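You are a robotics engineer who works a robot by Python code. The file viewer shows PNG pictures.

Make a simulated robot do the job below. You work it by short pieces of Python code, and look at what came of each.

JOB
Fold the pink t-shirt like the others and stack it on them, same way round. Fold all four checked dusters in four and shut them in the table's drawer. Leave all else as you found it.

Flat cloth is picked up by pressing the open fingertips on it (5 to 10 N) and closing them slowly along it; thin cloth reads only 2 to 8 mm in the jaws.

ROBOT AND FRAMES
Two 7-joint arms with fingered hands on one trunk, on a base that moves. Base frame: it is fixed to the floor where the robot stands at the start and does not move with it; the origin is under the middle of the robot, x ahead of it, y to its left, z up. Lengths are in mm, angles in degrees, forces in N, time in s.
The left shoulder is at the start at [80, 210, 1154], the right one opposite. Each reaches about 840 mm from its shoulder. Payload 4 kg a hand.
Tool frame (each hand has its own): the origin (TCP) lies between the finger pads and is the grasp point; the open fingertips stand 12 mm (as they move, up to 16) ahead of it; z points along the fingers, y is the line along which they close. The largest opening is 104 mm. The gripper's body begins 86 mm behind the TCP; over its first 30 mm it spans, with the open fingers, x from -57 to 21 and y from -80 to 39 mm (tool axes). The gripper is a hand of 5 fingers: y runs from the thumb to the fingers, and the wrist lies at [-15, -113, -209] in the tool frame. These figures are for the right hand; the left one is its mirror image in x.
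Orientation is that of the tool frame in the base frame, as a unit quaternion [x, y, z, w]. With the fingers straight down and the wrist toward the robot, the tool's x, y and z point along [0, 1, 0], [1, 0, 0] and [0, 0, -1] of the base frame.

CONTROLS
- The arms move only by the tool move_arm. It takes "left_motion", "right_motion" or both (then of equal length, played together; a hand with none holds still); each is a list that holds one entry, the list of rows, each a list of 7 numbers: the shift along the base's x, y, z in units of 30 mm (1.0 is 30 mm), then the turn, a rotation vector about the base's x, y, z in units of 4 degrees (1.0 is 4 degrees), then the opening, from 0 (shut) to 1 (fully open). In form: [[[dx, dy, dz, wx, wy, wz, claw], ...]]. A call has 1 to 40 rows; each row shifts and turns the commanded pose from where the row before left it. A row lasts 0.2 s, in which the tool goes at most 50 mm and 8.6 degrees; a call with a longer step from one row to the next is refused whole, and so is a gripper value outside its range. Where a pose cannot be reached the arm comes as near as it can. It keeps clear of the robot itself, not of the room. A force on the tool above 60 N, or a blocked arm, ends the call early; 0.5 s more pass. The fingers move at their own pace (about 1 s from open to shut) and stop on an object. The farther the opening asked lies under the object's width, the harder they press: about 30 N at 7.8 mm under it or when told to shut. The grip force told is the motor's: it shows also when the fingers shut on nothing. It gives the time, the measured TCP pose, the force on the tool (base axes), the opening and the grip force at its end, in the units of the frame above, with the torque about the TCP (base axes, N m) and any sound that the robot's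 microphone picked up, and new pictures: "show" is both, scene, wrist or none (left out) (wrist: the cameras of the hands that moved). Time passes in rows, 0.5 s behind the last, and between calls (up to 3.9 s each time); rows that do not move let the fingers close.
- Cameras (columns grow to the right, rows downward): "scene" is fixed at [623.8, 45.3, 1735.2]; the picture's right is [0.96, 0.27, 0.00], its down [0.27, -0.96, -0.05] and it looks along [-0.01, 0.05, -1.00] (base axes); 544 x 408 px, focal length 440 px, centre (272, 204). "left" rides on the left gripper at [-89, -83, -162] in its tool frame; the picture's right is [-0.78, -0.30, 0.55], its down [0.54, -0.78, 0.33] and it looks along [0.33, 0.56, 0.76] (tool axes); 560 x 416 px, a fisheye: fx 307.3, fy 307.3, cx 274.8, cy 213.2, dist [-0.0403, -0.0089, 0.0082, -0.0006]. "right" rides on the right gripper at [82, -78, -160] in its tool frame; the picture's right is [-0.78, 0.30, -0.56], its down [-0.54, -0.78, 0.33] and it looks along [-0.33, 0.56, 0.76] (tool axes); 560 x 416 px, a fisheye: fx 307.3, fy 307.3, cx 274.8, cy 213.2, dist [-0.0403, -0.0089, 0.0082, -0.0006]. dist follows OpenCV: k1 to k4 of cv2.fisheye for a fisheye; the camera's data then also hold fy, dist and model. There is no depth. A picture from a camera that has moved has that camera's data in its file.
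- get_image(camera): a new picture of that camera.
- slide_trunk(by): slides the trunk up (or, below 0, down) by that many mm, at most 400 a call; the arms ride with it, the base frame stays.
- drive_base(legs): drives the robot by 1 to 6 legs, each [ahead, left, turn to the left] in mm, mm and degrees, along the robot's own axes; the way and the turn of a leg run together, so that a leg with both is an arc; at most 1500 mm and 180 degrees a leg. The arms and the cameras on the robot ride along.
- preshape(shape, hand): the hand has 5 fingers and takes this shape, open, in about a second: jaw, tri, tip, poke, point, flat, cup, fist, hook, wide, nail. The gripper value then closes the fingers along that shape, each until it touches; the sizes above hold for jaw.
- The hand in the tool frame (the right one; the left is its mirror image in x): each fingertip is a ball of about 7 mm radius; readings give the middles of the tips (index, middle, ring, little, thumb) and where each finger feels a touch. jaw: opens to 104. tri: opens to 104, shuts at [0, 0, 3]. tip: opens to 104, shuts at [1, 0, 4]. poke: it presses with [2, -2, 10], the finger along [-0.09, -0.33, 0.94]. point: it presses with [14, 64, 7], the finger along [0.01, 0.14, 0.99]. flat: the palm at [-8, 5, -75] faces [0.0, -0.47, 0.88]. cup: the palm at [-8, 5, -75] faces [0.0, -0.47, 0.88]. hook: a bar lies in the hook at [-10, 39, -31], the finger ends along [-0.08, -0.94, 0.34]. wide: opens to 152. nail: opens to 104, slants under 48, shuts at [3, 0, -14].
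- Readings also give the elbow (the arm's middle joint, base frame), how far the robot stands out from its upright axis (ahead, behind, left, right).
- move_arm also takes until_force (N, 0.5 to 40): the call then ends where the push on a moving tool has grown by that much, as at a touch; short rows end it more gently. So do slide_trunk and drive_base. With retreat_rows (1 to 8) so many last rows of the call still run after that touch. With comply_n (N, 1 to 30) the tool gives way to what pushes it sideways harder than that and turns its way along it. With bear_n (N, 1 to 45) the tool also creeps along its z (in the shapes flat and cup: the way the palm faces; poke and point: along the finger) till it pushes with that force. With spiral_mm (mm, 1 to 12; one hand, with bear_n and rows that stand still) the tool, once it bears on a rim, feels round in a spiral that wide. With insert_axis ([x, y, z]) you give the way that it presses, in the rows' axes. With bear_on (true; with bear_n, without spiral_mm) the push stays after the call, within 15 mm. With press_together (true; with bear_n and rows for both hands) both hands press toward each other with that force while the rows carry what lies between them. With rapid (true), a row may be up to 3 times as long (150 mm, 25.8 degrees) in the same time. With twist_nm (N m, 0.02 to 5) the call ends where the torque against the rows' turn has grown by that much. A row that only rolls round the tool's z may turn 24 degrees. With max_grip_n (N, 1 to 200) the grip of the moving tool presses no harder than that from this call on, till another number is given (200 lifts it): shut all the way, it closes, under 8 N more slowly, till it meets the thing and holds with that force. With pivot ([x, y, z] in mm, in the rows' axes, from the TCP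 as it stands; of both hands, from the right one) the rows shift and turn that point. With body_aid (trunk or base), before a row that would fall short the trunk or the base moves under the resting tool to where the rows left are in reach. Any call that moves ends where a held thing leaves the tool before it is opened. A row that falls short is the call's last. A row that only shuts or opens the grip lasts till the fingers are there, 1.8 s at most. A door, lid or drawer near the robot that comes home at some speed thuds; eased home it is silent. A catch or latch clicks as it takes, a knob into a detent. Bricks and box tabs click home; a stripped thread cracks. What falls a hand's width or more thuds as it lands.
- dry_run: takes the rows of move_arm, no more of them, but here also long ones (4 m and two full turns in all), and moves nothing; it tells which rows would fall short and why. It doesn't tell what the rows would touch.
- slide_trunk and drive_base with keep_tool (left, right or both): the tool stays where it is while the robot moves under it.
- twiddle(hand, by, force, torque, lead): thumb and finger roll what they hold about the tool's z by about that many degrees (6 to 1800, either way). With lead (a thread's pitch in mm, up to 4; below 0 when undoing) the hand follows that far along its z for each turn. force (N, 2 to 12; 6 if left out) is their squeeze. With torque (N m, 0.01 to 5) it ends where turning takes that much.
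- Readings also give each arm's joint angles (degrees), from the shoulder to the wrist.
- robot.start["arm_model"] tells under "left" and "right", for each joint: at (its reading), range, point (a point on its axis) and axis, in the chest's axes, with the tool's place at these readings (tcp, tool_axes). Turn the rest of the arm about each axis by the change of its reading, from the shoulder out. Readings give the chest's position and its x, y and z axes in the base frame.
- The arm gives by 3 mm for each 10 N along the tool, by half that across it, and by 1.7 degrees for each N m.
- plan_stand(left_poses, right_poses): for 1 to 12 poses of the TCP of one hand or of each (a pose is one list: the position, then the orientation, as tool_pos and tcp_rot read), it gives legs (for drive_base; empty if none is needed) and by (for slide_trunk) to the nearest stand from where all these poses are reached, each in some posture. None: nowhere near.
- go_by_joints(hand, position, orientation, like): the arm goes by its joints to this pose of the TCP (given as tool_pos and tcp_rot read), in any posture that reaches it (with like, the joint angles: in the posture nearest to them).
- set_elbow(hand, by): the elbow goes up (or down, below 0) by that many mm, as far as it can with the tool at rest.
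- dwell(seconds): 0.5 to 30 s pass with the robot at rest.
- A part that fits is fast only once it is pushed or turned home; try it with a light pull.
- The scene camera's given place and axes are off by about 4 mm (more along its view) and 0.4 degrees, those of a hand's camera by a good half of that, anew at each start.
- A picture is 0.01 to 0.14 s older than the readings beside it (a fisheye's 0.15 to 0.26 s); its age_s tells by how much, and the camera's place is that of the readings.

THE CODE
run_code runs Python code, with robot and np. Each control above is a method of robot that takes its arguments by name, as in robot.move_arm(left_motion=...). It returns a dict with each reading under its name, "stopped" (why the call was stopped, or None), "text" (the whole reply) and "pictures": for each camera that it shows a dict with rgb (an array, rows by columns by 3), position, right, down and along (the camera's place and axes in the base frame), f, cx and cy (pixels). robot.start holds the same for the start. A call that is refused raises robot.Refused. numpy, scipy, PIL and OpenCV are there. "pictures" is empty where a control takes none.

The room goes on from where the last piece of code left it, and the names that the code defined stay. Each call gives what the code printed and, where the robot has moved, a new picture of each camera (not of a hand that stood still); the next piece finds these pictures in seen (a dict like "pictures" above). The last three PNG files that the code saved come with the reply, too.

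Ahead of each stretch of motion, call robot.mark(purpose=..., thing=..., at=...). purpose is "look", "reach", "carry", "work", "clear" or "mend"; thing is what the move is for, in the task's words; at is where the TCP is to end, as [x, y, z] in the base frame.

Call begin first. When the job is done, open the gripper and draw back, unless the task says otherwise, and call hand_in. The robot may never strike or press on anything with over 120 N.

Request:
begin()

```text
The code runs in /workdir/runs/start0.
t: 0.0
left_tool_pos: [514.8, 293.9, 974.1]
left_tcp_rot: [0.706, 0.708, -0.003, -0.001]
left_ft_force: [0.0, 0.0, 0.0]
left_wrist_torque: [0.0, 0.0, 0.0]
left_width: 103.7
left_grip_force: 0.0
left_shape: jaw
left_fingertips: [[-5.9, 58.2, 3.3], [11.2, 59.0, 3.6], [27.7, 59.5, -0.3], [43.7, 56.7, -19.2], [0.3, -59.0, 1.6]]
left_joint angles: [17.2, 43.0, 0.0, 104.5, 11.1, -111.6, -9.6]
left_elbow: [261.0, 266.0, 921.0]
right_tool_pos: [499.6, -207.0, 984.5]
right_tcp_rot: [0.707, 0.707, -0.001, -0.001]
right_ft_force: [0.0, 0.0, 0.0]
right_wrist_torque: [0.0, 0.0, 0.0]
right_width: 103.6
right_grip_force: 0.1
right_shape: jaw
right_fingertips: [[5.5, 57.4, 2.3], [-11.7, 58.9, 3.8], [-28.6, 58.4, -0.4], [-42.6, 57.0, -19.4], [0.4, -59.5, 2.6]]
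right_joint angles: [-12.0, 43.5, 17.3, 111.2, -9.9, -115.4, -12.0]
right_elbow: [267.0, -164.0, 924.0]
trunk travel left (down, up): [-529.0, 311.0]
robot x, y, heading: [1.5, 2.0, 0.2]
stands out: [590.0, 270.0, 360.0, 290.0]
chest position: [3.1, 0.5, 1154.3]
chest axes: [[1.0, 0.0, -0.0027], [0.0, 1.0, -0.0004], [0.0027, 0.0004, 1.0]]
at 0 s; pictures: scene, right, left
```

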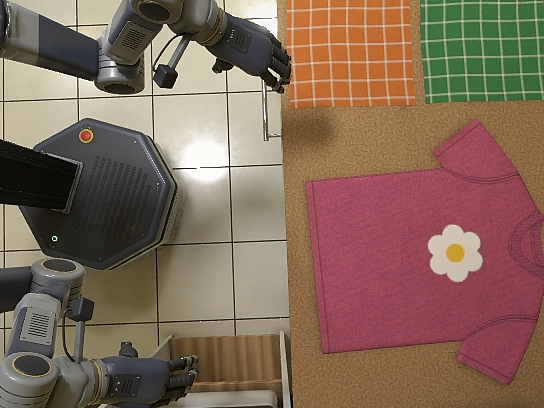

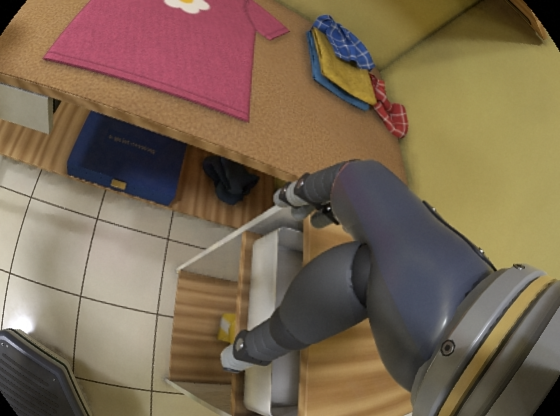

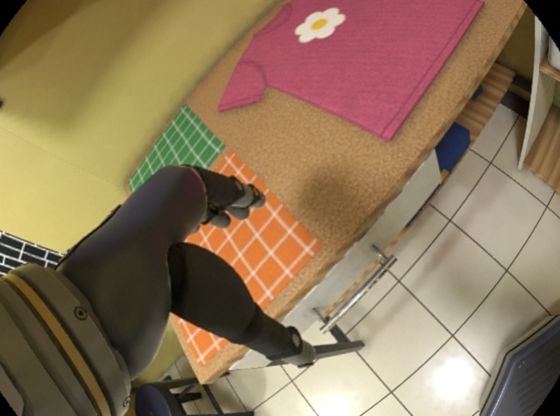

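```python
import numpy as np, cv2, json
from PIL import Image
print(robot.start.keys())
for k,v in robot.start['pictures'].items():
    print(k,{a:(b if a!='rgb' else b.shape) for a,b in v.items()})
    im=Image.fromarray(v['rgb']); im.resize((im.width*2+im.width//2,im.height*2+im.height//2),Image.LANCZOS).save(f'{k}_0.png')
print(robot.start['arm_model'])
print([m for m in dir(robot) if not m.startswith('_')])
```

```text
dict_keys(['stopped', 'text', 't', 'left_tool_pos', 'left_tcp_rot', 'left_ft_force', 'left_wrist_torque', 'left_width', 'left_grip_force', 'left_shape', 'left_fingertips', 'left_joint angles', 'left_elbow', 'right_tool_pos', 'right_tcp_rot', 'right_ft_force', 'right_wrist_torque', 'right_width', 'right_grip_force', 'right_shape', 'right_fingertips', 'right_joint angles', 'right_elbow', 'trunk travel left (down, up)', 'robot x, y, heading', 'stands out', 'chest position', 'chest axes', 'pictures', 'arm_model'])
scene {'position': array([ 623.8,   45.3, 1735.2]), 'right': array([0.963 , 0.2696, 0.    ]), 'down': array([ 0.2693, -0.9616, -0.0534]), 'along': array([-0.0144,  0.0515, -0.9986]), 'f': 439.5, 'cx': 272.0, 'cy': 204.0, 'age_s': 0.052, 'rgb': (408, 544, 3)}
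right {'position': array([ 422.3, -124.5, 1145. ]), 'right': array([ 0.2969, -0.7753,  0.5574]), 'down': array([-0.777 , -0.5355, -0.3309]), 'along': array([ 0.5551, -0.3349, -0.7614]), 'f': 307.3, 'cx': 274.8, 'cy': 213.2, 'fy': 307.3, 'dist': array([-0.0403, -0.0089,  0.0082, -0.0006]), 'model': 'fisheye', 'age_s': 0.212, 'rgb': (416, 560, 3)}
left {'position': array([ 432. ,  206.3, 1137.2]), 'right': array([-0.3015, -0.78  , -0.5483]), 'down': array([-0.7778,  0.5339, -0.3317]), 'along': array([ 0.5515,  0.3265, -0.7676]), 'f': 307.3, 'cx': 274.8, 'cy': 213.2, 'fy': 307.3, 'dist': array([-0.0403, -0.0089,  0.0082, -0.0006]), 'model': 'fisheye', 'age_s': 0.246, 'rgb': (416, 560, 3)}
{'left': {'at': [17.22, 42.99, 0.04, 104.52, 11.13, -111.58, -9.65], 'range': [[-107.0, 107.0], [-66.0, 124.0], [-147.0, 147.0], [2.0, 147.0], [-164.0, 164.0], [-115.0, 115.0], [-172.0, 172.0]], 'point': [[76.7, 209.5, 70.4], [76.9, 209.5, 0.4], [135.7, 227.7, -65.3], [258.9, 265.8, -232.2], [291.8, 276.1, -140.4], [396.0, 308.6, 32.0], [438.1, 308.5, -23.9]], 'axis': [[-0.0027, -0.0004, 1.0], [0.296, -0.9552, 0.0004], [-0.6533, -0.2021, 0.7296], [0.2965, -0.955, 0.0009], [-0.5106, -0.1593, -0.8449], [0.1351, -0.9853, 0.1041], [-0.6019, 0.0018, 0.7986]], 'slides': [False, False, False, False, False, False, False], 'tcp': [509.5, 293.1, -177.1], 'tool_axes': [[-0.0013, 1.0, -0.0033], [1.0, 0.0013, 0.0001], [0.0001, -0.0033, -1.0]]}, 'right': {'at': [-11.98, 43.5, 17.26, 111.17, -9.93, -115.4, -12.02], 'range': [[-107.0, 107.0], [-66.0, 124.0], [-147.0, 147.0], [2.0, 147.0], [-164.0, 164.0], [-115.0, 115.0], [-172.0, 172.0]], 'point': [[76.7, -210.5, 70.2], [76.9, -210.5, 0.2], [137.6, -197.6, -64.9], [264.7, -164.6, -230.0], [289.4, -184.3, -137.2], [380.0, -222.7, 41.5], [422.3, -222.8, -14.2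]], 'axis': [[0.0027, 0.0004, -1.0], [0.2075, -0.9782, 0.0002], [0.6753, 0.1431, -0.7236], [-0.0118, -0.9788, -0.2046], [0.4439, -0.1885, 0.876], [-0.1662, -0.978, -0.1262], [0.6051, -0.0001, -0.7962]], 'slides': [False, False, False, False, False, False, False], 'tcp': [494.3, -207.8, -167.2], 'tool_axes': [[0.0003, 1.0, 0.0002], [1.0, -0.0003, 0.0041], [0.0041, 0.0002, -1.0]]}}
['Refused', 'start']
at 0 s; pictures: scene_0.png, right_0.png, left_0.png
```

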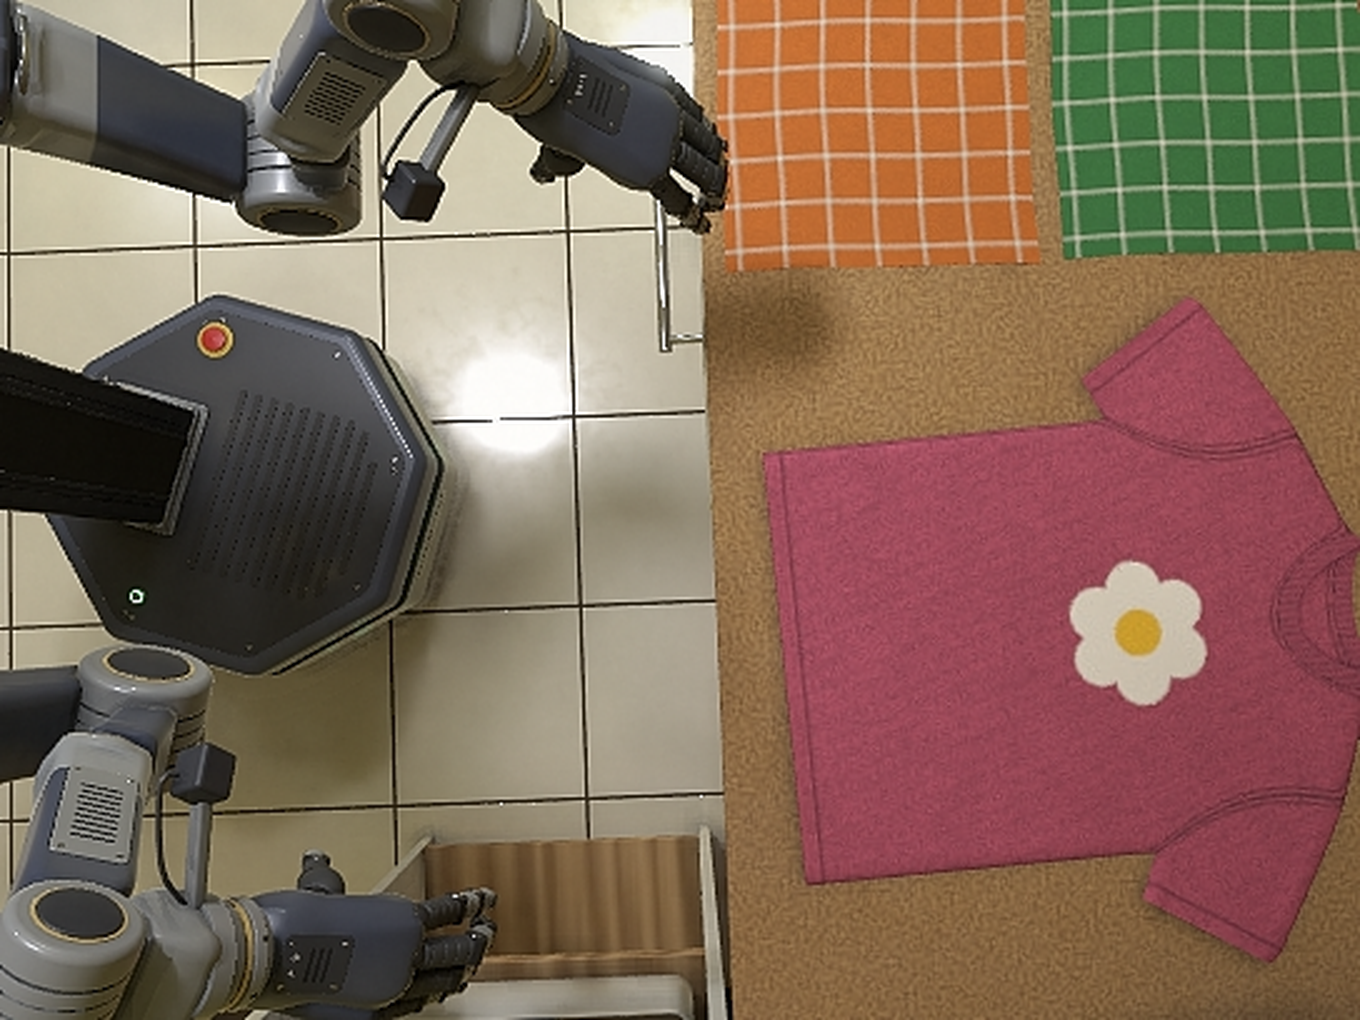

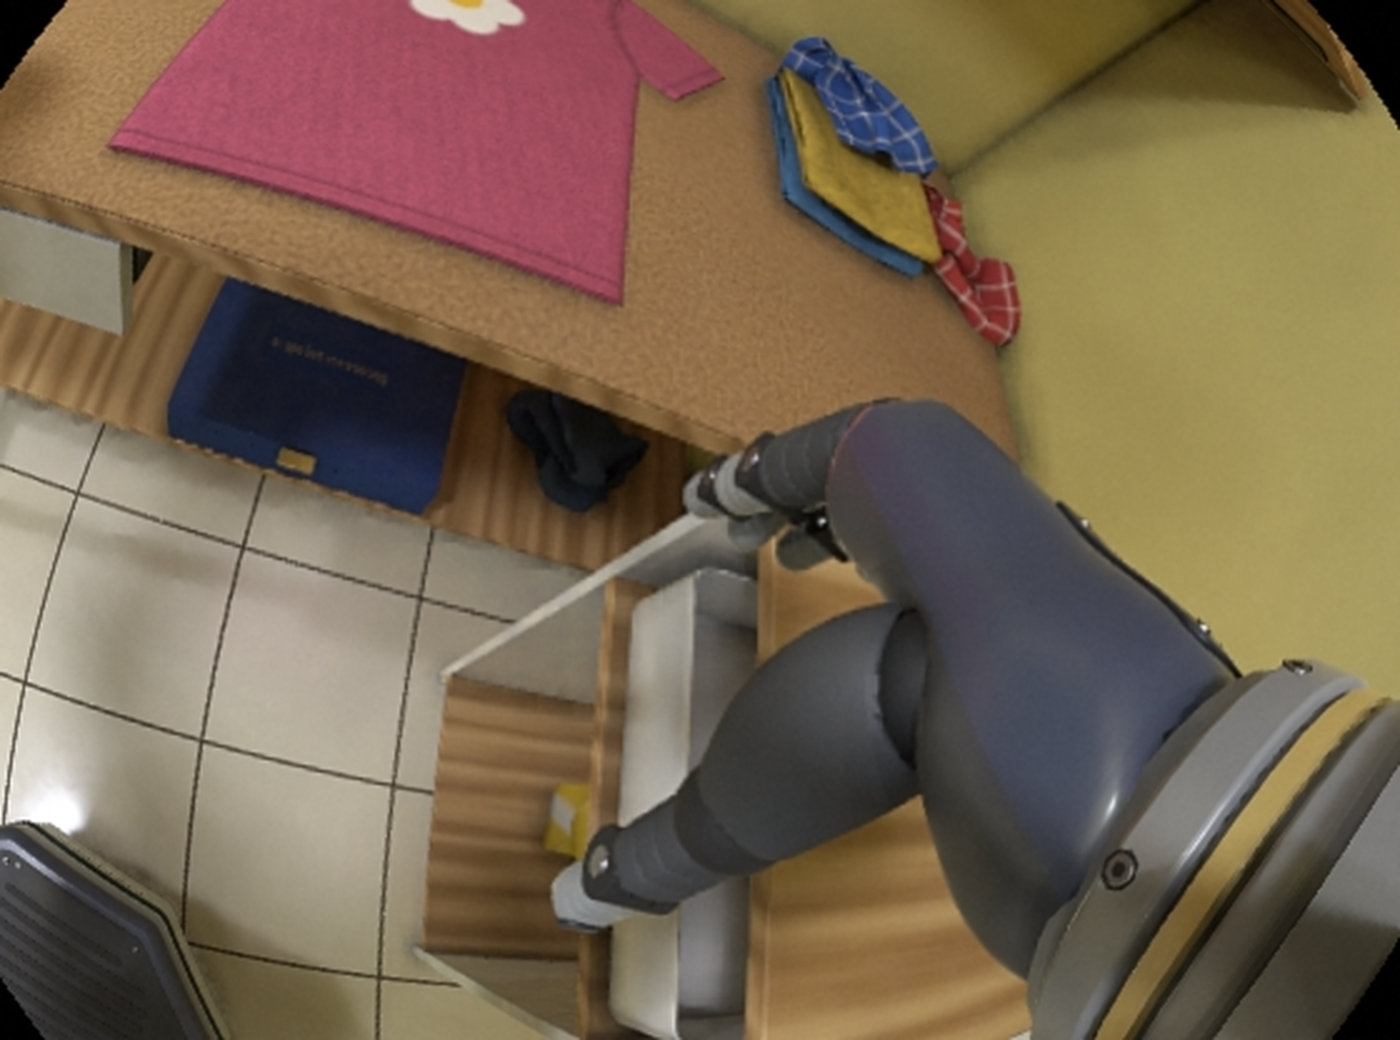

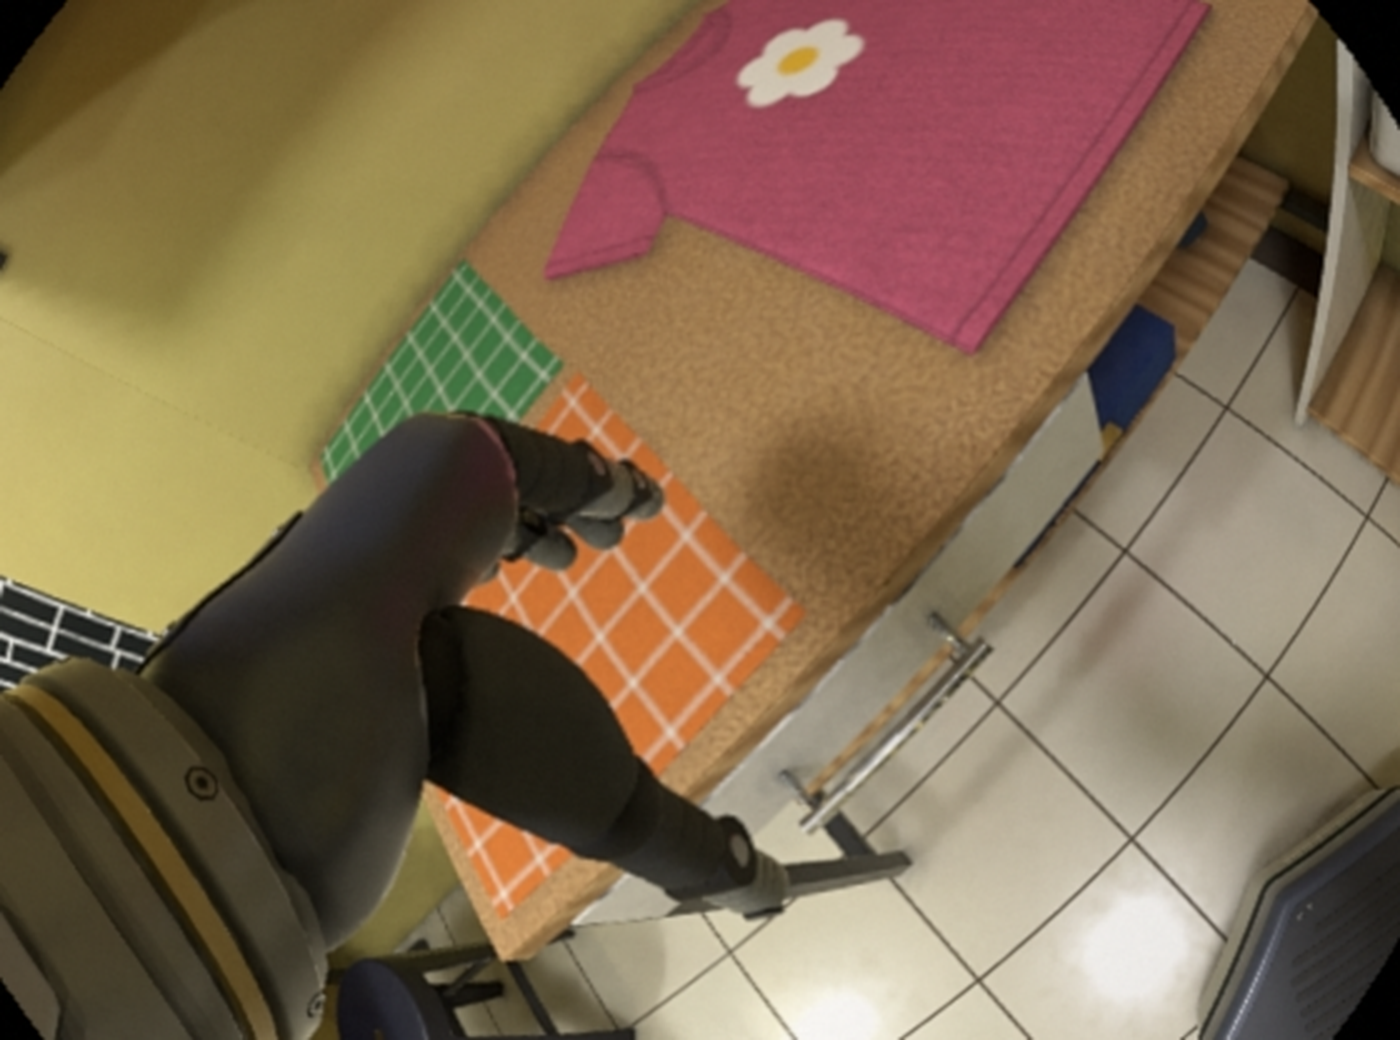

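```python
lib = r'''
import numpy as np, cv2
from PIL import Image, ImageDraw
from scipy.spatial.transform import Rotation as Rot
def camR(c):
    return np.array([c['right'],c['down'],c['along']],float)
def proj(c,P):
    P=np.atleast_2d(np.array(P,float))
    X=(P-np.array(c['position']))@camR(c).T
    if c.get('model')=='fisheye':
        r=np.hypot(X[:,0],X[:,1]); th=np.arctan2(r,X[:,2]); k=c['dist']
        td=th*(1+k[0]*th**2+k[1]*th**4+k[2]*th**6+k[3]*th**8)
        s=td/np.maximum(r,1e-9)
        u=c['f']*X[:,0]*s+c['cx']; v=c['fy']*X[:,1]*s+c['cy']
        bad=th>1.45
        u[bad]=-1e4; v[bad]=-1e4
    else:
        u=c['f']*X[:,0]/X[:,2]+c['cx']; v=c['f']*X[:,1]/X[:,2]+c['cy']
    return np.stack([u,v],1)
def ray(c,uv):
    x=(uv[0]-c['cx'])/c['f']; y=(uv[1]-c['cy'])/c.get('fy',c['f'])
    if c.get('model')=='fisheye':
        td=np.hypot(x,y); k=c['dist']; th=td
        for i in range(30):
            th=td/(1+k[0]*th**2+k[1]*th**4+k[2]*th**6+k[3]*th**8)
        d=np.array([x/max(td,1e-9)*np.sin(th),y/max(td,1e-9)*np.sin(th),np.cos(th)])
    else:
        d=np.array([x,y,1.]); d/=np.linalg.norm(d)
    return np.linalg.inv(camR(c))@d
def onz(c,uv,z):
    d=ray(c,uv); p=np.array(c['position'],float); return p+d*(z-p[2])/d[2]
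def tri(obs):
    A=np.zeros((3,3)); b=np.zeros(3)
    for c,uv in obs:
        d=ray(c,uv); d/=np.linalg.norm(d); M=np.eye(3)-np.outer(d,d); A+=M; b+=M@np.array(c['position'])
    p=np.linalg.solve(A,b)
    return p,[np.round(proj(c,p)[0]-np.array(uv),1) for c,uv in obs]
'''
open('lib.py','w').write(lib); exec(lib)
P0=robot.start['pictures']; S,L,R=P0['scene'],P0['left'],P0['right']
k=2.5
f=lambda u,v:(u/k,v/k)
print('hem left',tri([(S,f(764,454)),(L,f(975,353)),(R,f(110,148))]))
print('hem right',tri([(S,f(807,885)),(L,f(1211,6)),(R,f(622,305))]))
print('sleeve L tip',tri([(S,f(1193,296)),(L,f(547,278))]))
print('sleeve R tip',tri([(S,f(1272,962)),(R,f(724,77))]))
print('sleeve R in',tri([(S,f(1144,900)),(R,f(675,100))]))
print('orange',tri([(S,f(727,271)),(L,f(805,612))]))
print('orange2',tri([(S,f(1040,263)),(L,f(578,372))]))
print('green',tri([(S,f(1064,260)),(L,f(563,364))]))
print('flower',tri([(S,f(1138,632)),(L,f(798,61))]))
print('handle end',tri([(S,f(666,351)),(L,f(988,648))]))
print('handle post',tri([(S,f(666,340)),(L,f(968,655))]))
```

```text
hem left (array([665.38392224, 159.90957235, 800.74019705]), [array([-0.4, -0.6]), array([-0.3, -0.4]), array([0.6, 0.3])])
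hem right (array([ 796.29706497, -177.34145971,  801.02856053]), [array([-0.1, -1.5]), array([-0.4, -0.1]), array([1.8, 0.8])])
sleeve L tip (array([988.51685847, 390.66921575, 793.69311352]), [array([-0.2,  0.9]), array([-0.8,  0.4])])
sleeve R tip (array([1187.36856021, -133.92130792,  798.90960555]), [array([-0. , -1.6]), array([1.1, 0.5])])
sleeve R in (array([1070.89037184, -113.12635156,  800.86501323]), [array([-0. , -1.6]), array([1.3, 0.5])])
orange (array([593.60331832, 304.72399648, 798.34374668]), [array([ 0.1, -0.5]), array([ 0.8, -0.4])])
orange2 (array([852.57060841, 384.81631528, 796.8204655 ]), [array([ 0.1, -0.4]), array([ 0.4, -0.3])])
green (array([871.87651125, 394.03724353, 796.61512371]), [array([ 0.1, -0.9]), array([ 0.8, -0.5])])
flower (array([1012.27730157,   99.02285689,  799.65689157]), [array([ 0.2, -0.2]), array([ 0.3, -0.1])])
handle end (array([555.61213777, 240.67427591, 703.43647715]), [array([ 0.1, -0.2]), array([ 0.3, -0.1])])
handle post (array([554.03961052, 249.92161044, 716.60595598]), [array([ 0.5, -0.9]), array([ 1.5, -0.4])])
at 0 s; pictures: none, as the robot has not moved
```

```python
ZT=797.
for uv in [(692,0),(700,150),(708,420),(717,700),(732,1018)]:
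    print(onz(S,f(*uv),ZT))
a=onz(S,f(692,0),ZT); b=onz(S,f(732,1018),ZT)
d=a-b; ang=np.degrees(np.arctan2(-d[0],d[1])); print(ang)
for uv in [(510,960),(1311,12),(312,465),(465,245),(640,70)]:
    print('L',uv,onz(L,f(*uv),ZT))
for uv in [(0,183),(740,440),(950,177),(1020,460),(1002,350),(690,5)]:
    print('R',uv,onz(R,f(*uv),ZT))
```

```text
[499.66787705 527.7269619  797.        ]
[542.4433045 400.4722959 797.       ]
[612.56295528 174.64086057 797.        ]
[683.92244728 -53.17381827 797.        ]
[ 766.50123654 -303.47241616  797.        ]
17.797777499125893
L (510, 960) [484.44635878 565.33035956 797.        ]
L (1311, 12) [ 744.46002762 -246.20655948  797.        ]
L (312, 465) [1043.66295794  744.23745244  797.        ]
L (465, 245) [1149.1707418   469.23798568  797.        ]
L (640, 70) [1202.01292969  210.75316173  797.        ]
R (0, 183) [602.81482933 205.79709402 797.        ]
R (740, 440) [ 764.2365786  -289.46504946  797.        ]
R (950, 177) [1454.16408268 -461.72028861  797.        ]
R (1020, 460) [1000.34215559 -604.87559898  797.        ]
R (1002, 350) [1151.97354392 -569.40356232  797.        ]
R (690, 5) [1304.42849019  -41.38925886  797.        ]
at 0 s; pictures: none, as the robot has not moved
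```

```python
lib2=r'''
TA=np.radians(17.8)
RT=np.array([[np.cos(TA),-np.sin(TA),0],[np.sin(TA),np.cos(TA),0],[0,0,1]])
def W(p): return RT@np.array(p,float)      # table -> base
def T(p): return RT.T@np.array(p,float)    # base -> table
def ortho(c,z,u0,u1,v0,v1,s=1.0,grid=50,name=None):
    # u up, v left
    H=int((u1-u0)*s); Wd=int((v1-v0)*s)
    uu=u1-(np.arange(H)+.5)/s; vv=v1-(np.arange(Wd)+.5)/s
    U,V=np.meshgrid(uu,vv,indexing='ij')
    P=np.stack([U.ravel(),V.ravel(),np.full(U.size,z)],1)@RT.T
    q=proj(c,P).astype(np.float32)
    im=cv2.remap(c['rgb'],q[:,0].reshape(H,Wd),q[:,1].reshape(H,Wd),cv2.INTER_CUBIC)
    if not grid and not name: return im
    im=Image.fromarray(im); d=ImageDraw.Draw(im,'RGBA')
    if grid:
        for u in np.arange(np.ceil(u0/grid)*grid,u1,grid):
            y=(u1-u)*s; d.line([(0,y),(Wd,y)],fill=(0,255,255,60)); d.text((2,y),str(int(u)),fill=(255,255,255,255))
        for v in np.arange(np.ceil(v0/grid)*grid,v1,grid):
            x=(v1-v)*s; d.line([(x,0),(x,H)],fill=(0,255,255,60)); d.text((x+2,2),str(int(v)),fill=(255,255,255,255))
    if name: im.save(name)
    return im
def crop(c,x0,y0,x1,y1,k,name):
    im=Image.fromarray(c['rgb']).crop((x0,y0,x1,y1)); im=im.resize((int(im.width*k),int(im.height*k)),Image.BICUBIC); im.save(name); return im
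'''
open('lib.py','a').write(lib2); exec(lib2)
ortho(S,ZT,400,1300,-950,450,1.0,name='o_s.png');
ortho(R,ZT,400,1300,-950,450,1.0,name='o_r.png');
ortho(L,ZT,400,1300,-950,450,1.0,name='o_l.png');
```

```text
at 0 s; pictures: o_s.png, o_r.png, o_l.png
```

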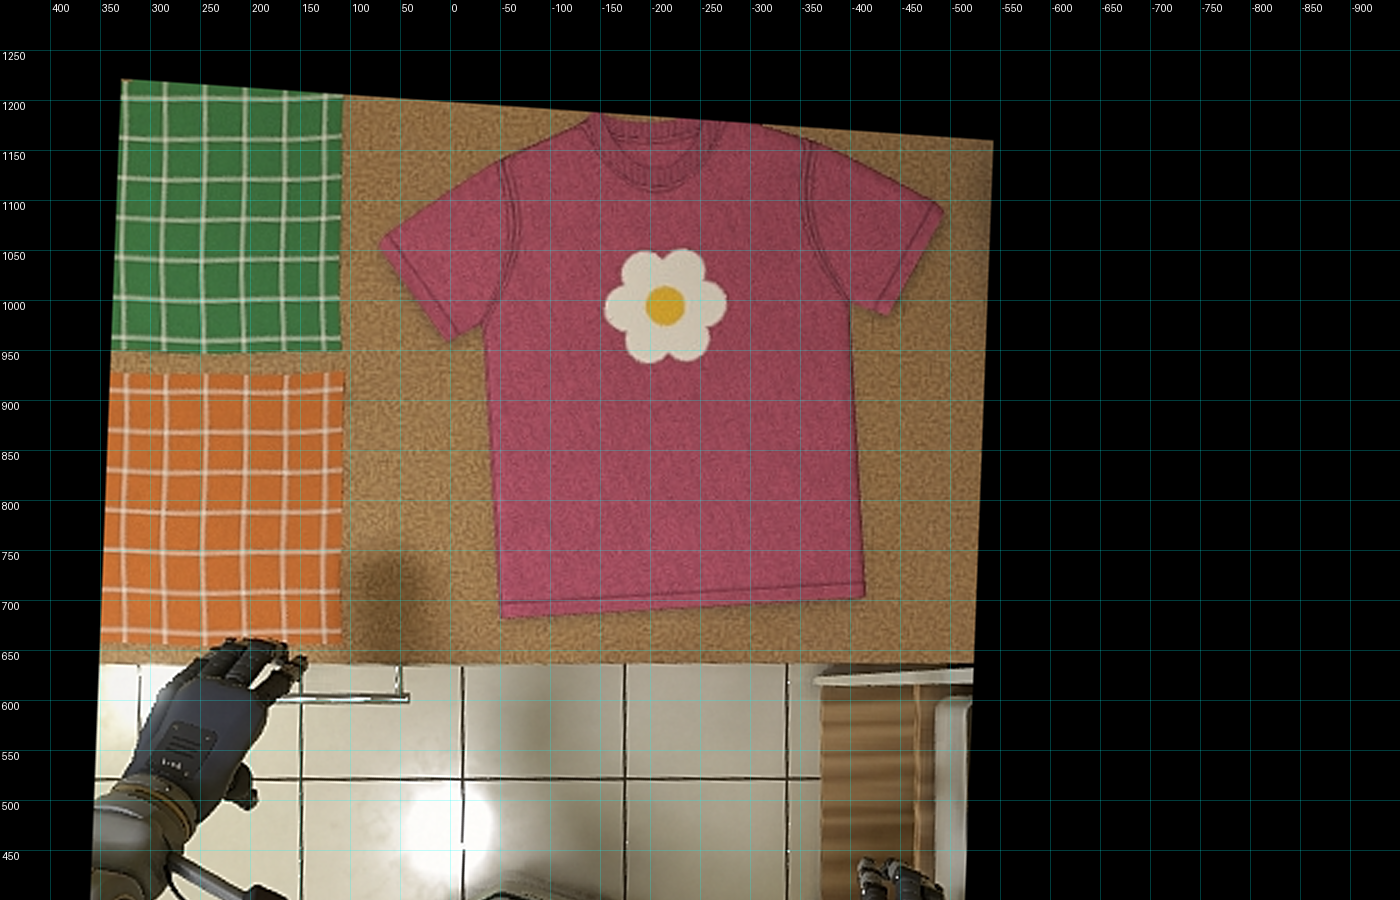

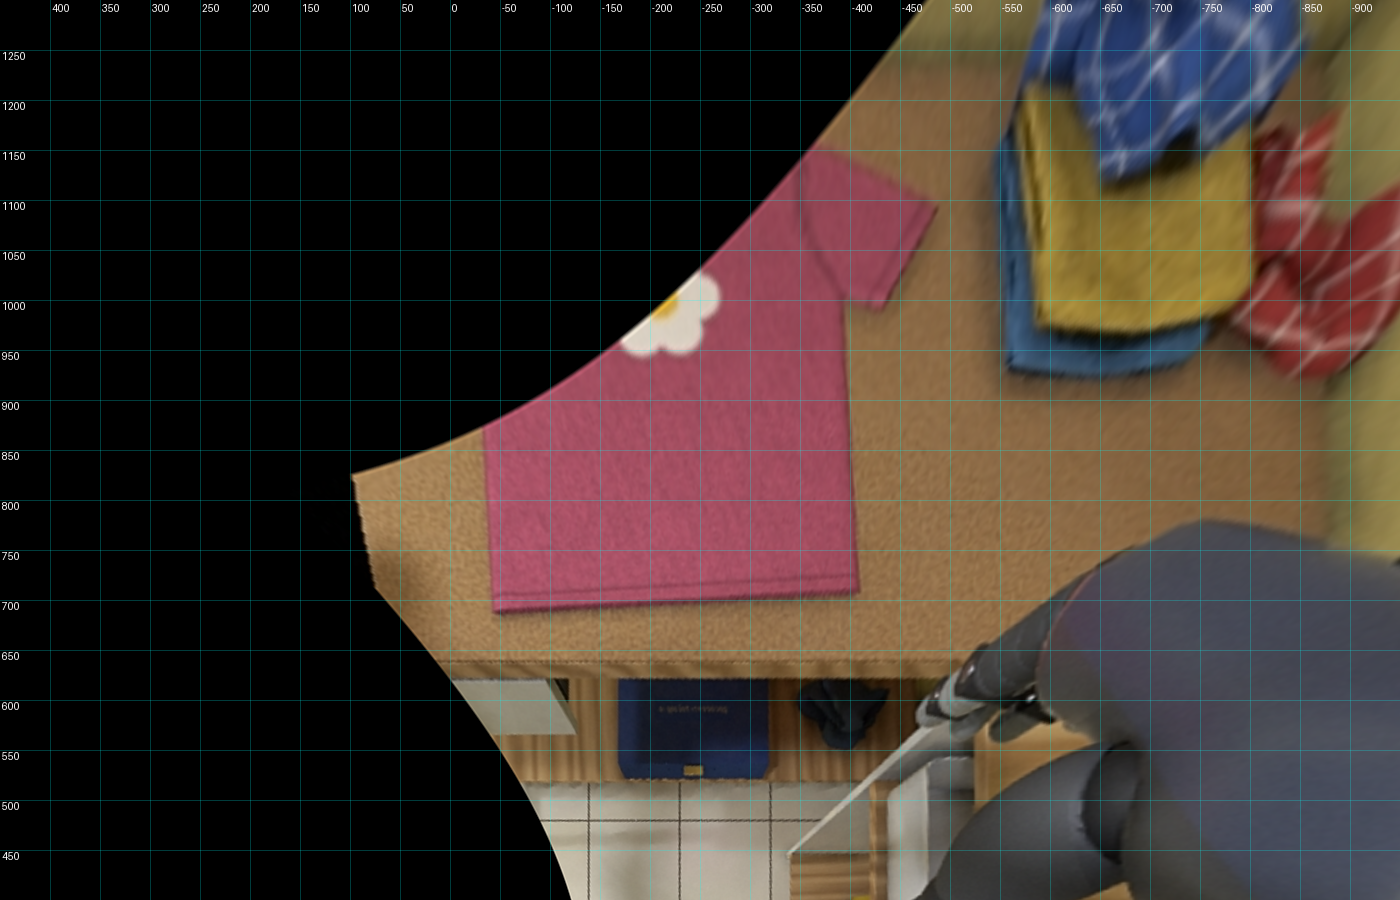

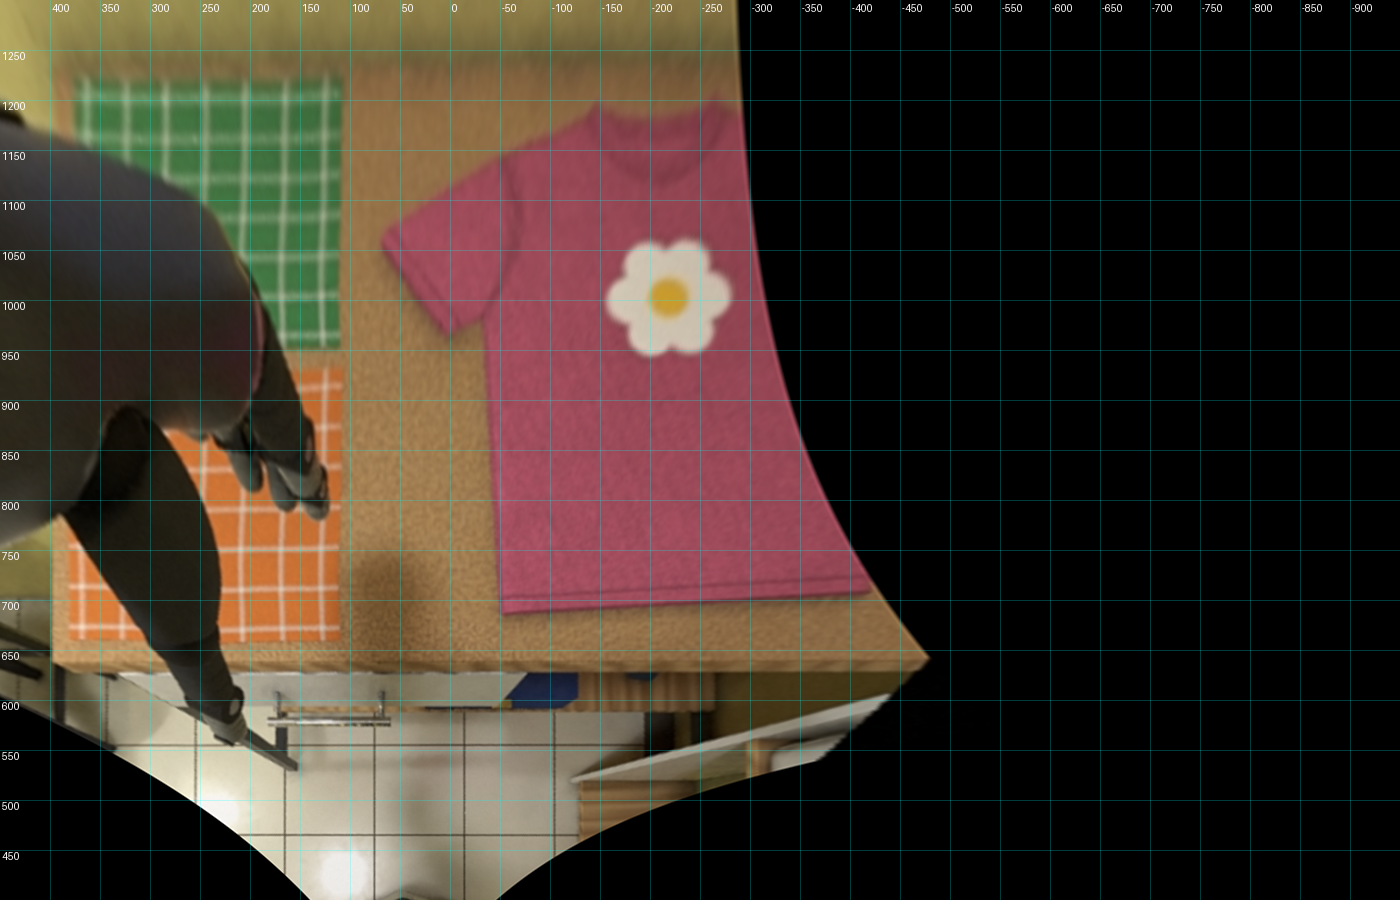

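```python
crop(R,280,0,440,160,7,'c1.png');
crop(R,140,170,420,416,4,'c2.png');
crop(L,200,120,560,416,3.5,'c3.png');
```

```text
at 0 s; pictures: c1.png, c2.png, c3.png
```

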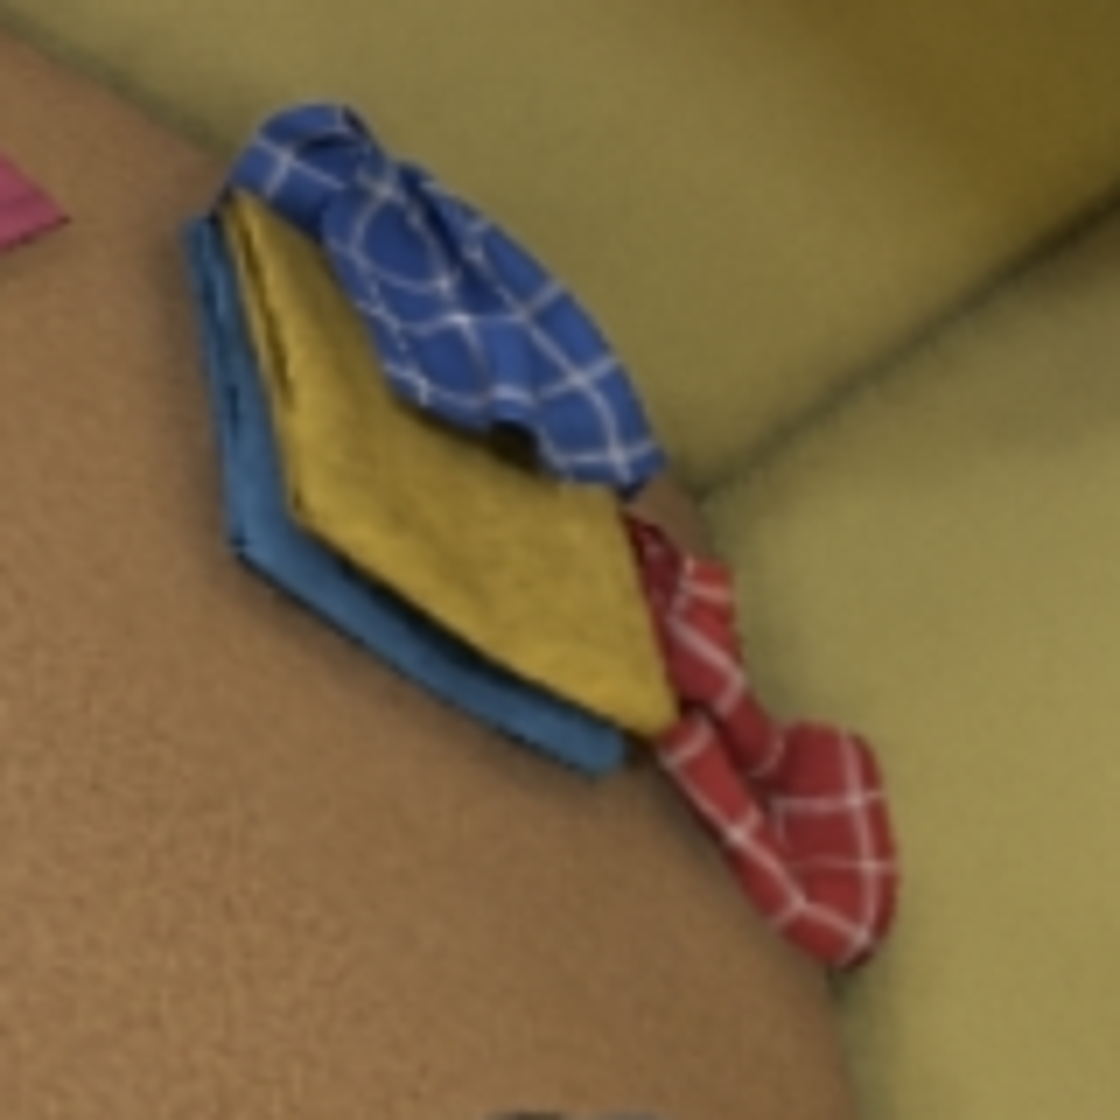

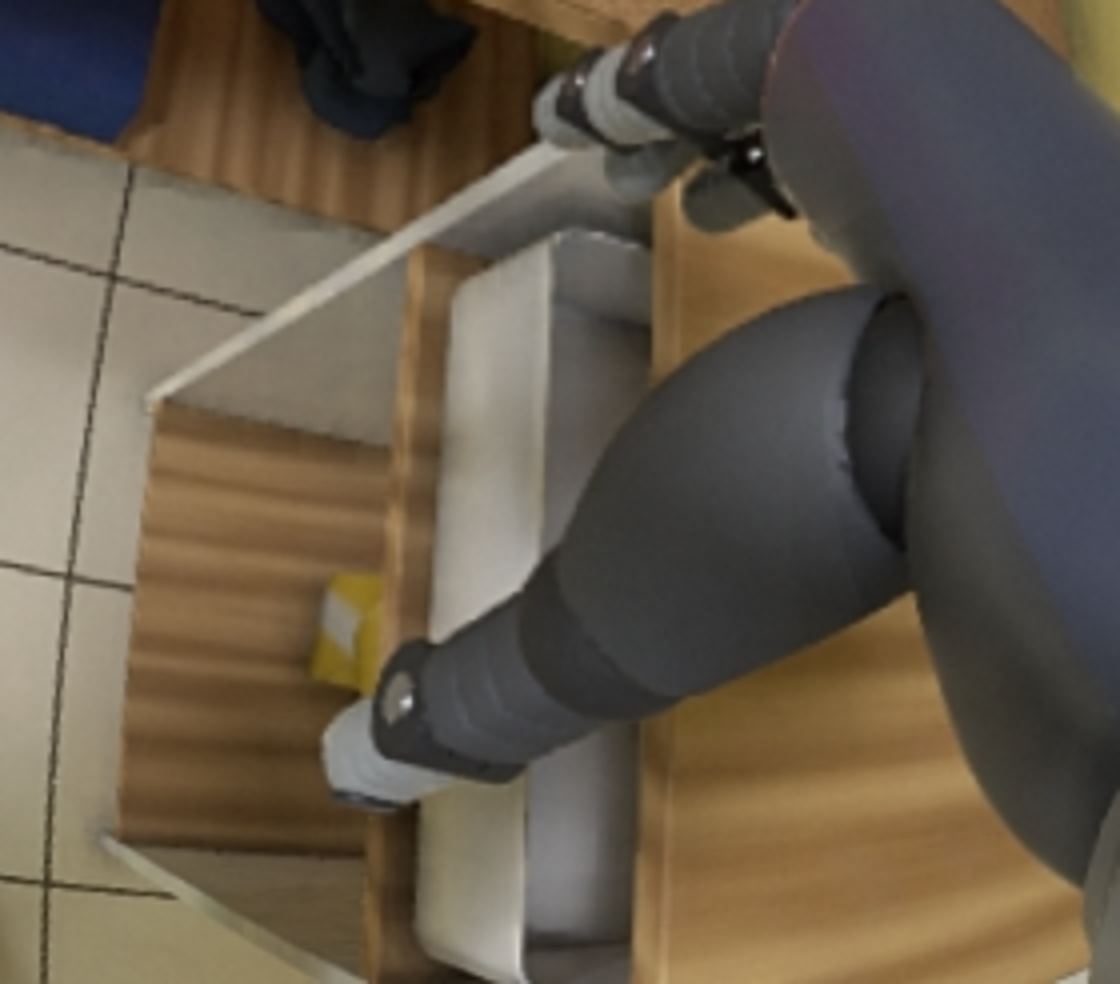

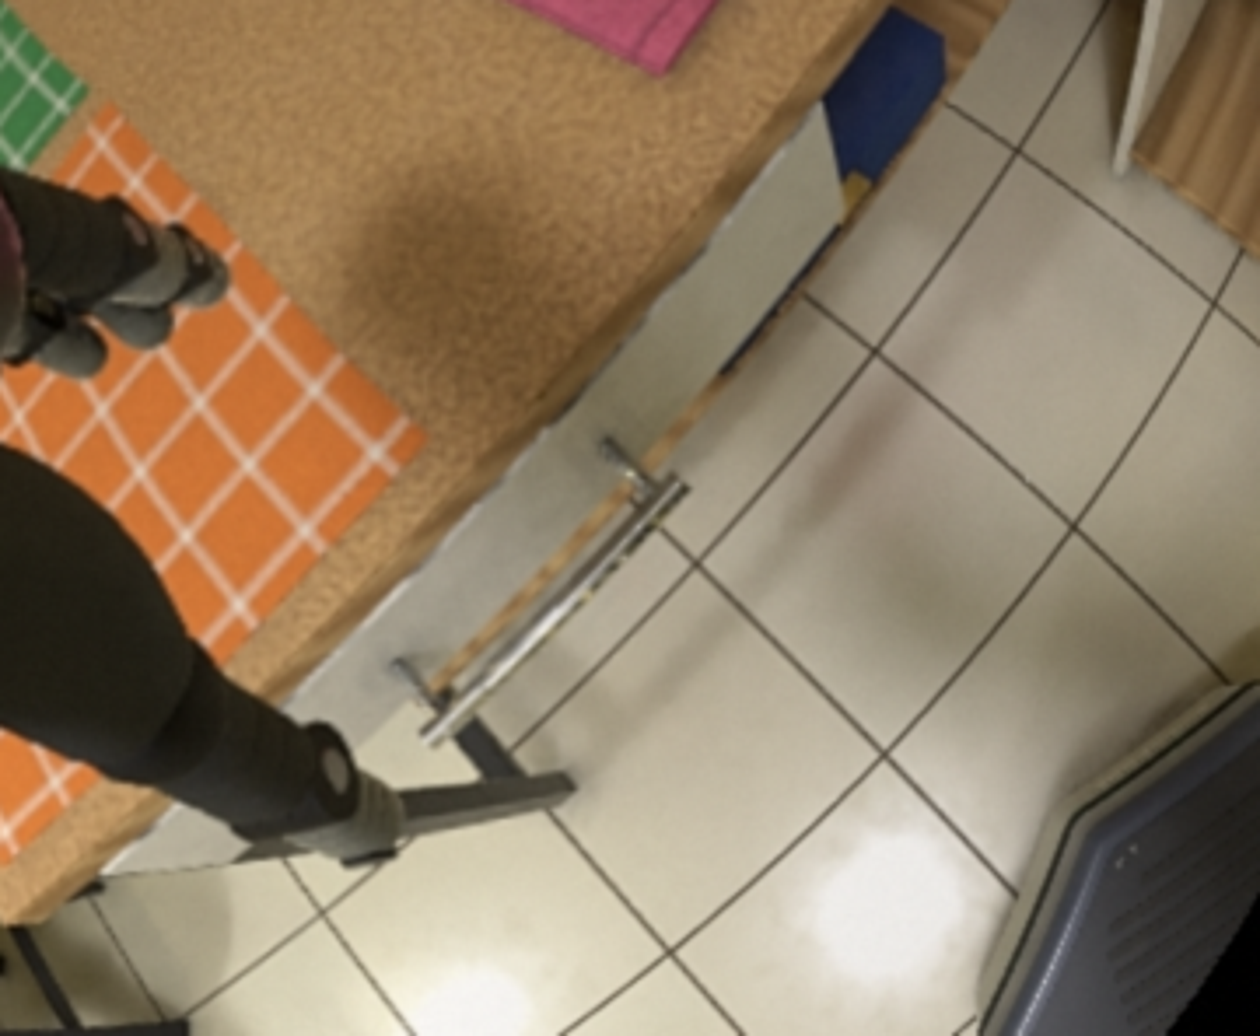

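```python
np.set_printoptions(precision=1,suppress=True)
print('shelf floor corner',T(onz(S,f(702,828),0)),T(onz(R,f(445,678),0)),T(onz(L,f(1300,422),0)))
print('shelf floor corner2',T(onz(S,f(428,836),0)),T(onz(R,f(415,950),0)))
p,e=tri([(S,f(700,952)),(R,f(607,583))]);print('mid shelf',T(p),e)
# top of shelf unit: front edge at v of floor corner
def onv(c,uv,v):
    d=T(ray(c,uv)); p=T(c['position']); return p+d*(v-p[1])/d[1]
def onu(c,uv,u):
    d=T(ray(c,uv)); p=T(c['position']); return p+d*(u-p[0])/d[0]
vv=T(onz(R,f(445,678),0))[1]
for uv in [(607,583),(760,545),(750,1030),(690,517)]:
    print('on front plane',uv,onv(R,f(*uv),vv))
print('table leg',T(onz(L,f(908,862),0)))
for uv in [(0,385),(430,525),(600,575)]:
    print('low shelf',[onu(R,f(*uv),u) for u in (650,680)])
print('drawer R',onu(R,f(122,243),650),onu(R,f(124,334),650))
print('drawer L',onu(L,f(1088,375),650),onu(L,f(1100,455),650),onu(L,f(575,920),650),onu(L,f(670,915),650))
p,e=tri([(R,f(124,334)),(L,f(1100,455))]);print('drawer corner',T(p),e)
for uv in [(988,648),(808,828),(935,620),(787,775)]:
    print('handle',T(onz(L,f(*uv),710)))
for uv in [(440,465),(370,340),(215,295),(245,672),(410,600),(110,635),(50,520)]:
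    print('base',onz(S,f(*uv),250))
print('wall shelf',onv(R,f(1358,105),-880),onv(R,f(1358,105),-700))
print('left thing',onu(L,f(3,260),1237))
```

```text
shelf floor corner [ 626.8 -551.7    0. ] [ 625.5 -550.1    0. ] [ 620.2 -559.6    0. ]
shelf floor corner2 [ 200.1 -548.     0. ] [ 193.2 -543.9    0. ]
mid shelf [ 615.2 -544.8  559.2] [array([ 0.5, -1.9]), array([1.9, 0.9])]
on front plane (607, 583) [ 625.2 -550.1  538.3]
on front plane (760, 545) [ 584.3 -550.1  767.6]
on front plane (750, 1030) [ 258.9 -550.1  772.1]
on front plane (690, 517) [ 641.  -550.1  676.8]
table leg [660.9 363.5   0. ]
low shelf [array([650. ,  82.5, 497.2]), array([680. , 117.1, 429.2])]
low shelf [array([ 650. , -381.1,  496.4]), array([ 680. , -395.1,  428.3])]
low shelf [array([ 650. , -562.8,  495.5]), array([ 680. , -595.8,  427.3])]
drawer R [650.  -80.2 756.9] [650.  -78.8 653.4]
drawer L [ 650.  -100.2  738.5] [650.  -95.9 634.7] [650.  369.4 742.7] [650.  375.9 623.7]
drawer corner [638.4 -84.8 671.2] [array([-0.4,  0.5]), array([-0.4, -0.6])]
handle [601.   59.8 710. ]
handle [602.6 209.8 710. ]
handle [637.5  69.1 710. ]
handle [637.4 198.8 710. ]
base [272.4  92.8 250. ]
base [132.3 231.4 250. ]
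base [-89.6 233.9 250. ]
base [  98.6 -245.6  250. ]
base [284.7 -93.3 250. ]
base [ -90.7 -247.2  250. ]
base [-214.8 -121.1  250. ]
wall shelf [ 948.9 -880.  1339.6] [ 782.4 -700.  1284.2]
left thing [1237.   353.9 1233.8]
at 0 s; pictures: none, as the robot has not moved
```

```python
p,e=tri([(R,f(296,462)),(L,f(1108,438))]);print('latch',T(p),e)
p,e=tri([(R,f(425,516)),(L,f(1175,360))]);print('box corner',T(p),e)
lib3=r'''
from scipy.optimize import least_squares
AM=robot.start['arm_model']
def fk(h,q):
    m=AM[h]; R_=np.eye(3); t=np.zeros(3); pts=[]
    for i in range(7):
        p=np.array(m['point'][i]); a=np.array(m['axis'][i]); a=a/np.linalg.norm(a)
        pts.append(R_@p+t)
        Ri=Rot.from_rotvec(a*np.radians(q[i]-m['at'][i])).as_matrix()
        t=R_@(p-Ri@p)+t; R_=R_@Ri
    return R_@np.array(m['tcp'])+t, R_@np.array(m['tool_axes']).T, np.array(pts)
def chest_T(base,z):
    a=np.radians(base[2]); Rc=np.array([[np.cos(a),-np.sin(a),0],[np.sin(a),np.cos(a),0],[0,0,1]])
    return Rc,np.array([base[0],base[1],z],float)
RD=np.array([[0,1,0],[1,0,0],[0,0,-1]],float).T
def ori(yaw=0,pitch=0,roll=0):
    # table-frame orientation: fingers down; yaw about z; pitch>0: fingertips point forward (toward tool y); roll>0: fingertips lean to the left
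    return Rot.from_euler('z',yaw,degrees=True).as_matrix()@Rot.from_euler('y',-pitch,degrees=True).as_matrix()@Rot.from_euler('x',roll,degrees=True).as_matrix()@RD
def ik(h,p,Rm,base,z,q0=None,w=0.02):
    Rc,c=chest_T(base,z); pc=Rc.T@(np.array(p,float)-c); Rr=Rc.T@Rm
    rg=np.array(AM[h]['range']); 
    if q0 is None: q0=np.array(AM[h]['at'])
    q0=np.clip(q0,rg[:,0]+1,rg[:,1]-1)
    def res(q):
        a,b,_=fk(h,q); return np.r_[a-pc,Rot.from_matrix(b@Rr.T).as_rotvec()*300,(q-q0)*w]
    s=least_squares(res,q0,bounds=(rg[:,0],rg[:,1]),max_nfev=60)
    a,b,pts=fk(h,s.x)
    return s.x,np.linalg.norm(s.fun[:3]),np.degrees(np.linalg.norm(s.fun[3:6])/300),pts@Rc.T+c
'''
open('lib.py','a').write(lib3); exec(lib3)
for h in ('left','right'):
    a,b,pts=fk(h,AM[h]['at']); print(a,b,np.linalg.norm(pts[3]-pts[1]),np.linalg.norm(pts[5]-pts[3]))
for base in [(350,-250,0),(380,-250,-15)]:
  for z in (1154,1254):
    for h,p,o in [('right',(1080,-620,870),ori(-10,0)),('right',(950,-800,830),ori(-20,0)),('right',(760,-600,810),ori(-10,0)),('right',(700,-400,810),ori(0,0)),('left',(700,-60,810),ori(0,0))]:
        q,e1,e2,pts=ik(h,p,o,base,z); print(base,z,h,p,q,round(e1),round(e2),pts[3])
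```

```text
latch [ 784.4 -239.5  259.7] [array([ 0.3, -0.5]), array([0.3, 0.5])]
box corner [ 810.7 -441.   155.3] [array([-0.1,  0.2]), array([-0.1, -0.2])]
[ 509.5  293.1 -177.1] [[-0.  1.  0.]
 [ 1.  0. -0.]
 [-0.  0. -1.]] 300.6600239473149 300.7156297900061
[ 494.3 -207.8 -167.2] [[ 0.  1.  0.]
 [ 1. -0.  0.]
 [ 0.  0. -1.]] 300.6121920348541 300.63590936546484
(350, -250, 0) 1154 right (1080, -620, 870) [ 10.9  67.   18.8  32.1 -10.1 -61.4 -12.2] 0 0 [ 692.3 -504.7 1020.1]
(350, -250, 0) 1154 right (950, -800, 830) [ 26.8  55.1  26.1  48.5  -4.7 -66.9 -28.3] 0 0 [ 641.9 -558.8  968.5]
(350, -250, 0) 1154 right (760, -600, 810) [  0.9   5.7  32.4 114.7  11.2 -85.3 -21.7] 0 0 [ 440.6 -449.9  854.1]
(350, -250, 0) 1154 right (700, -400, 810) [-18.6 -14.6   2.3 130.7  -9.4 -80.5  15.1] 0 0 [ 337.3 -489.9  868.8]
(350, -250, 0) 1154 left (700, -60, 810) [  8.7 -16.5  -8.6 131.6  -1.7 -78.5  -1.4] 0 0 [324.4 -53.1 872. ]
(350, -250, 0) 1254 right (1080, -620, 870) [ 13.1  64.3  18.6  17.3  -9.6 -44.5 -12.2] 0 0 [ 684.  -513.8 1107.8]
(350, -250, 0) 1254 right (950, -800, 830) [ 29.3  51.5  26.2  34.6  -2.1 -50.5 -31.4] 0 0 [ 626.8 -562.1 1054. ]
(350, -250, 0) 1254 right (760, -600, 810) [  1.3  -3.9  28.7 101.6  14.9 -63.6 -21.9] 0 0 [ 390.1 -449.9  956. ]
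(350, -250, 0) 1254 right (700, -400, 810) [-15.  -22.5  -0.6 115.2 -11.3 -57.4  18.6] 0 0 [ 298.9 -495.1  984.4]
(350, -250, 0) 1254 left (700, -60, 810) [ 10.7 -24.3  -8.1 115.9  -0.8 -55.1  -4.1] 0 0 [288.  -63.9 988.8]
(380, -250, -15) 1154 right (1080, -620, 870) [ -3.2  74.6  15.9  16.4 -10.6 -53.8  -7.7] 0 0 [ 679.3 -526.1 1056.9]
(380, -250, -15) 1154 right (950, -800, 830) [ 11.6  57.7  21.9  42.5  -4.5 -63.6 -23.8] 0 0 [ 621.5 -575.8  979. ]
(380, -250, -15) 1154 right (760, -600, 810) [ -9.6   8.7  22.8 111.2   8.  -84.1 -17.4] 0 0 [ 428.2 -468.1  855. ]
(380, -250, -15) 1154 right (700, -400, 810) [-28.7  -7.7  -3.4 125.8 -10.6 -82.6  14.9] 0 0 [ 342.7 -488.6  859.5]
(380, -250, -15) 1154 left (700, -60, 810) [ 25.  -40.2   3.3 142.   10.1 -65.7 -13. ] 0 0 [ 303.4 -105.2  937.8]
(380, -250, -15) 1254 right (1080, -620, 870) [ -1.2  72.   15.7   2.  -11.3 -36.4  -6.8] 8 1 [ 672.6 -534.4 1143.8]
(380, -250, -15) 1254 right (950, -800, 830) [ 14.1  55.3  22.4  26.9  -2.8 -46.4 -26.6] 0 0 [ 610.3 -581.5 1068.9]
(380, -250, -15) 1254 right (760, -600, 810) [ -8.9   0.   20.3  98.5  10.9 -63.3 -18.2] 0 0 [ 382.8 -464.4  954.2]
(380, -250, -15) 1254 right (700, -400, 810) [-25.1 -16.1  -5.6 111.2 -12.1 -59.8  17.8] 0 0 [ 300.2 -493.1  971.3]
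(380, -250, -15) 1254 left (700, -60, 810) [ 24.  -42.9   2.7 123.5  11.4 -44.7 -15.8] 0 0 [ 292.8 -102.6 1047.9]
at 0 s; pictures: none, as the robot has not moved
```

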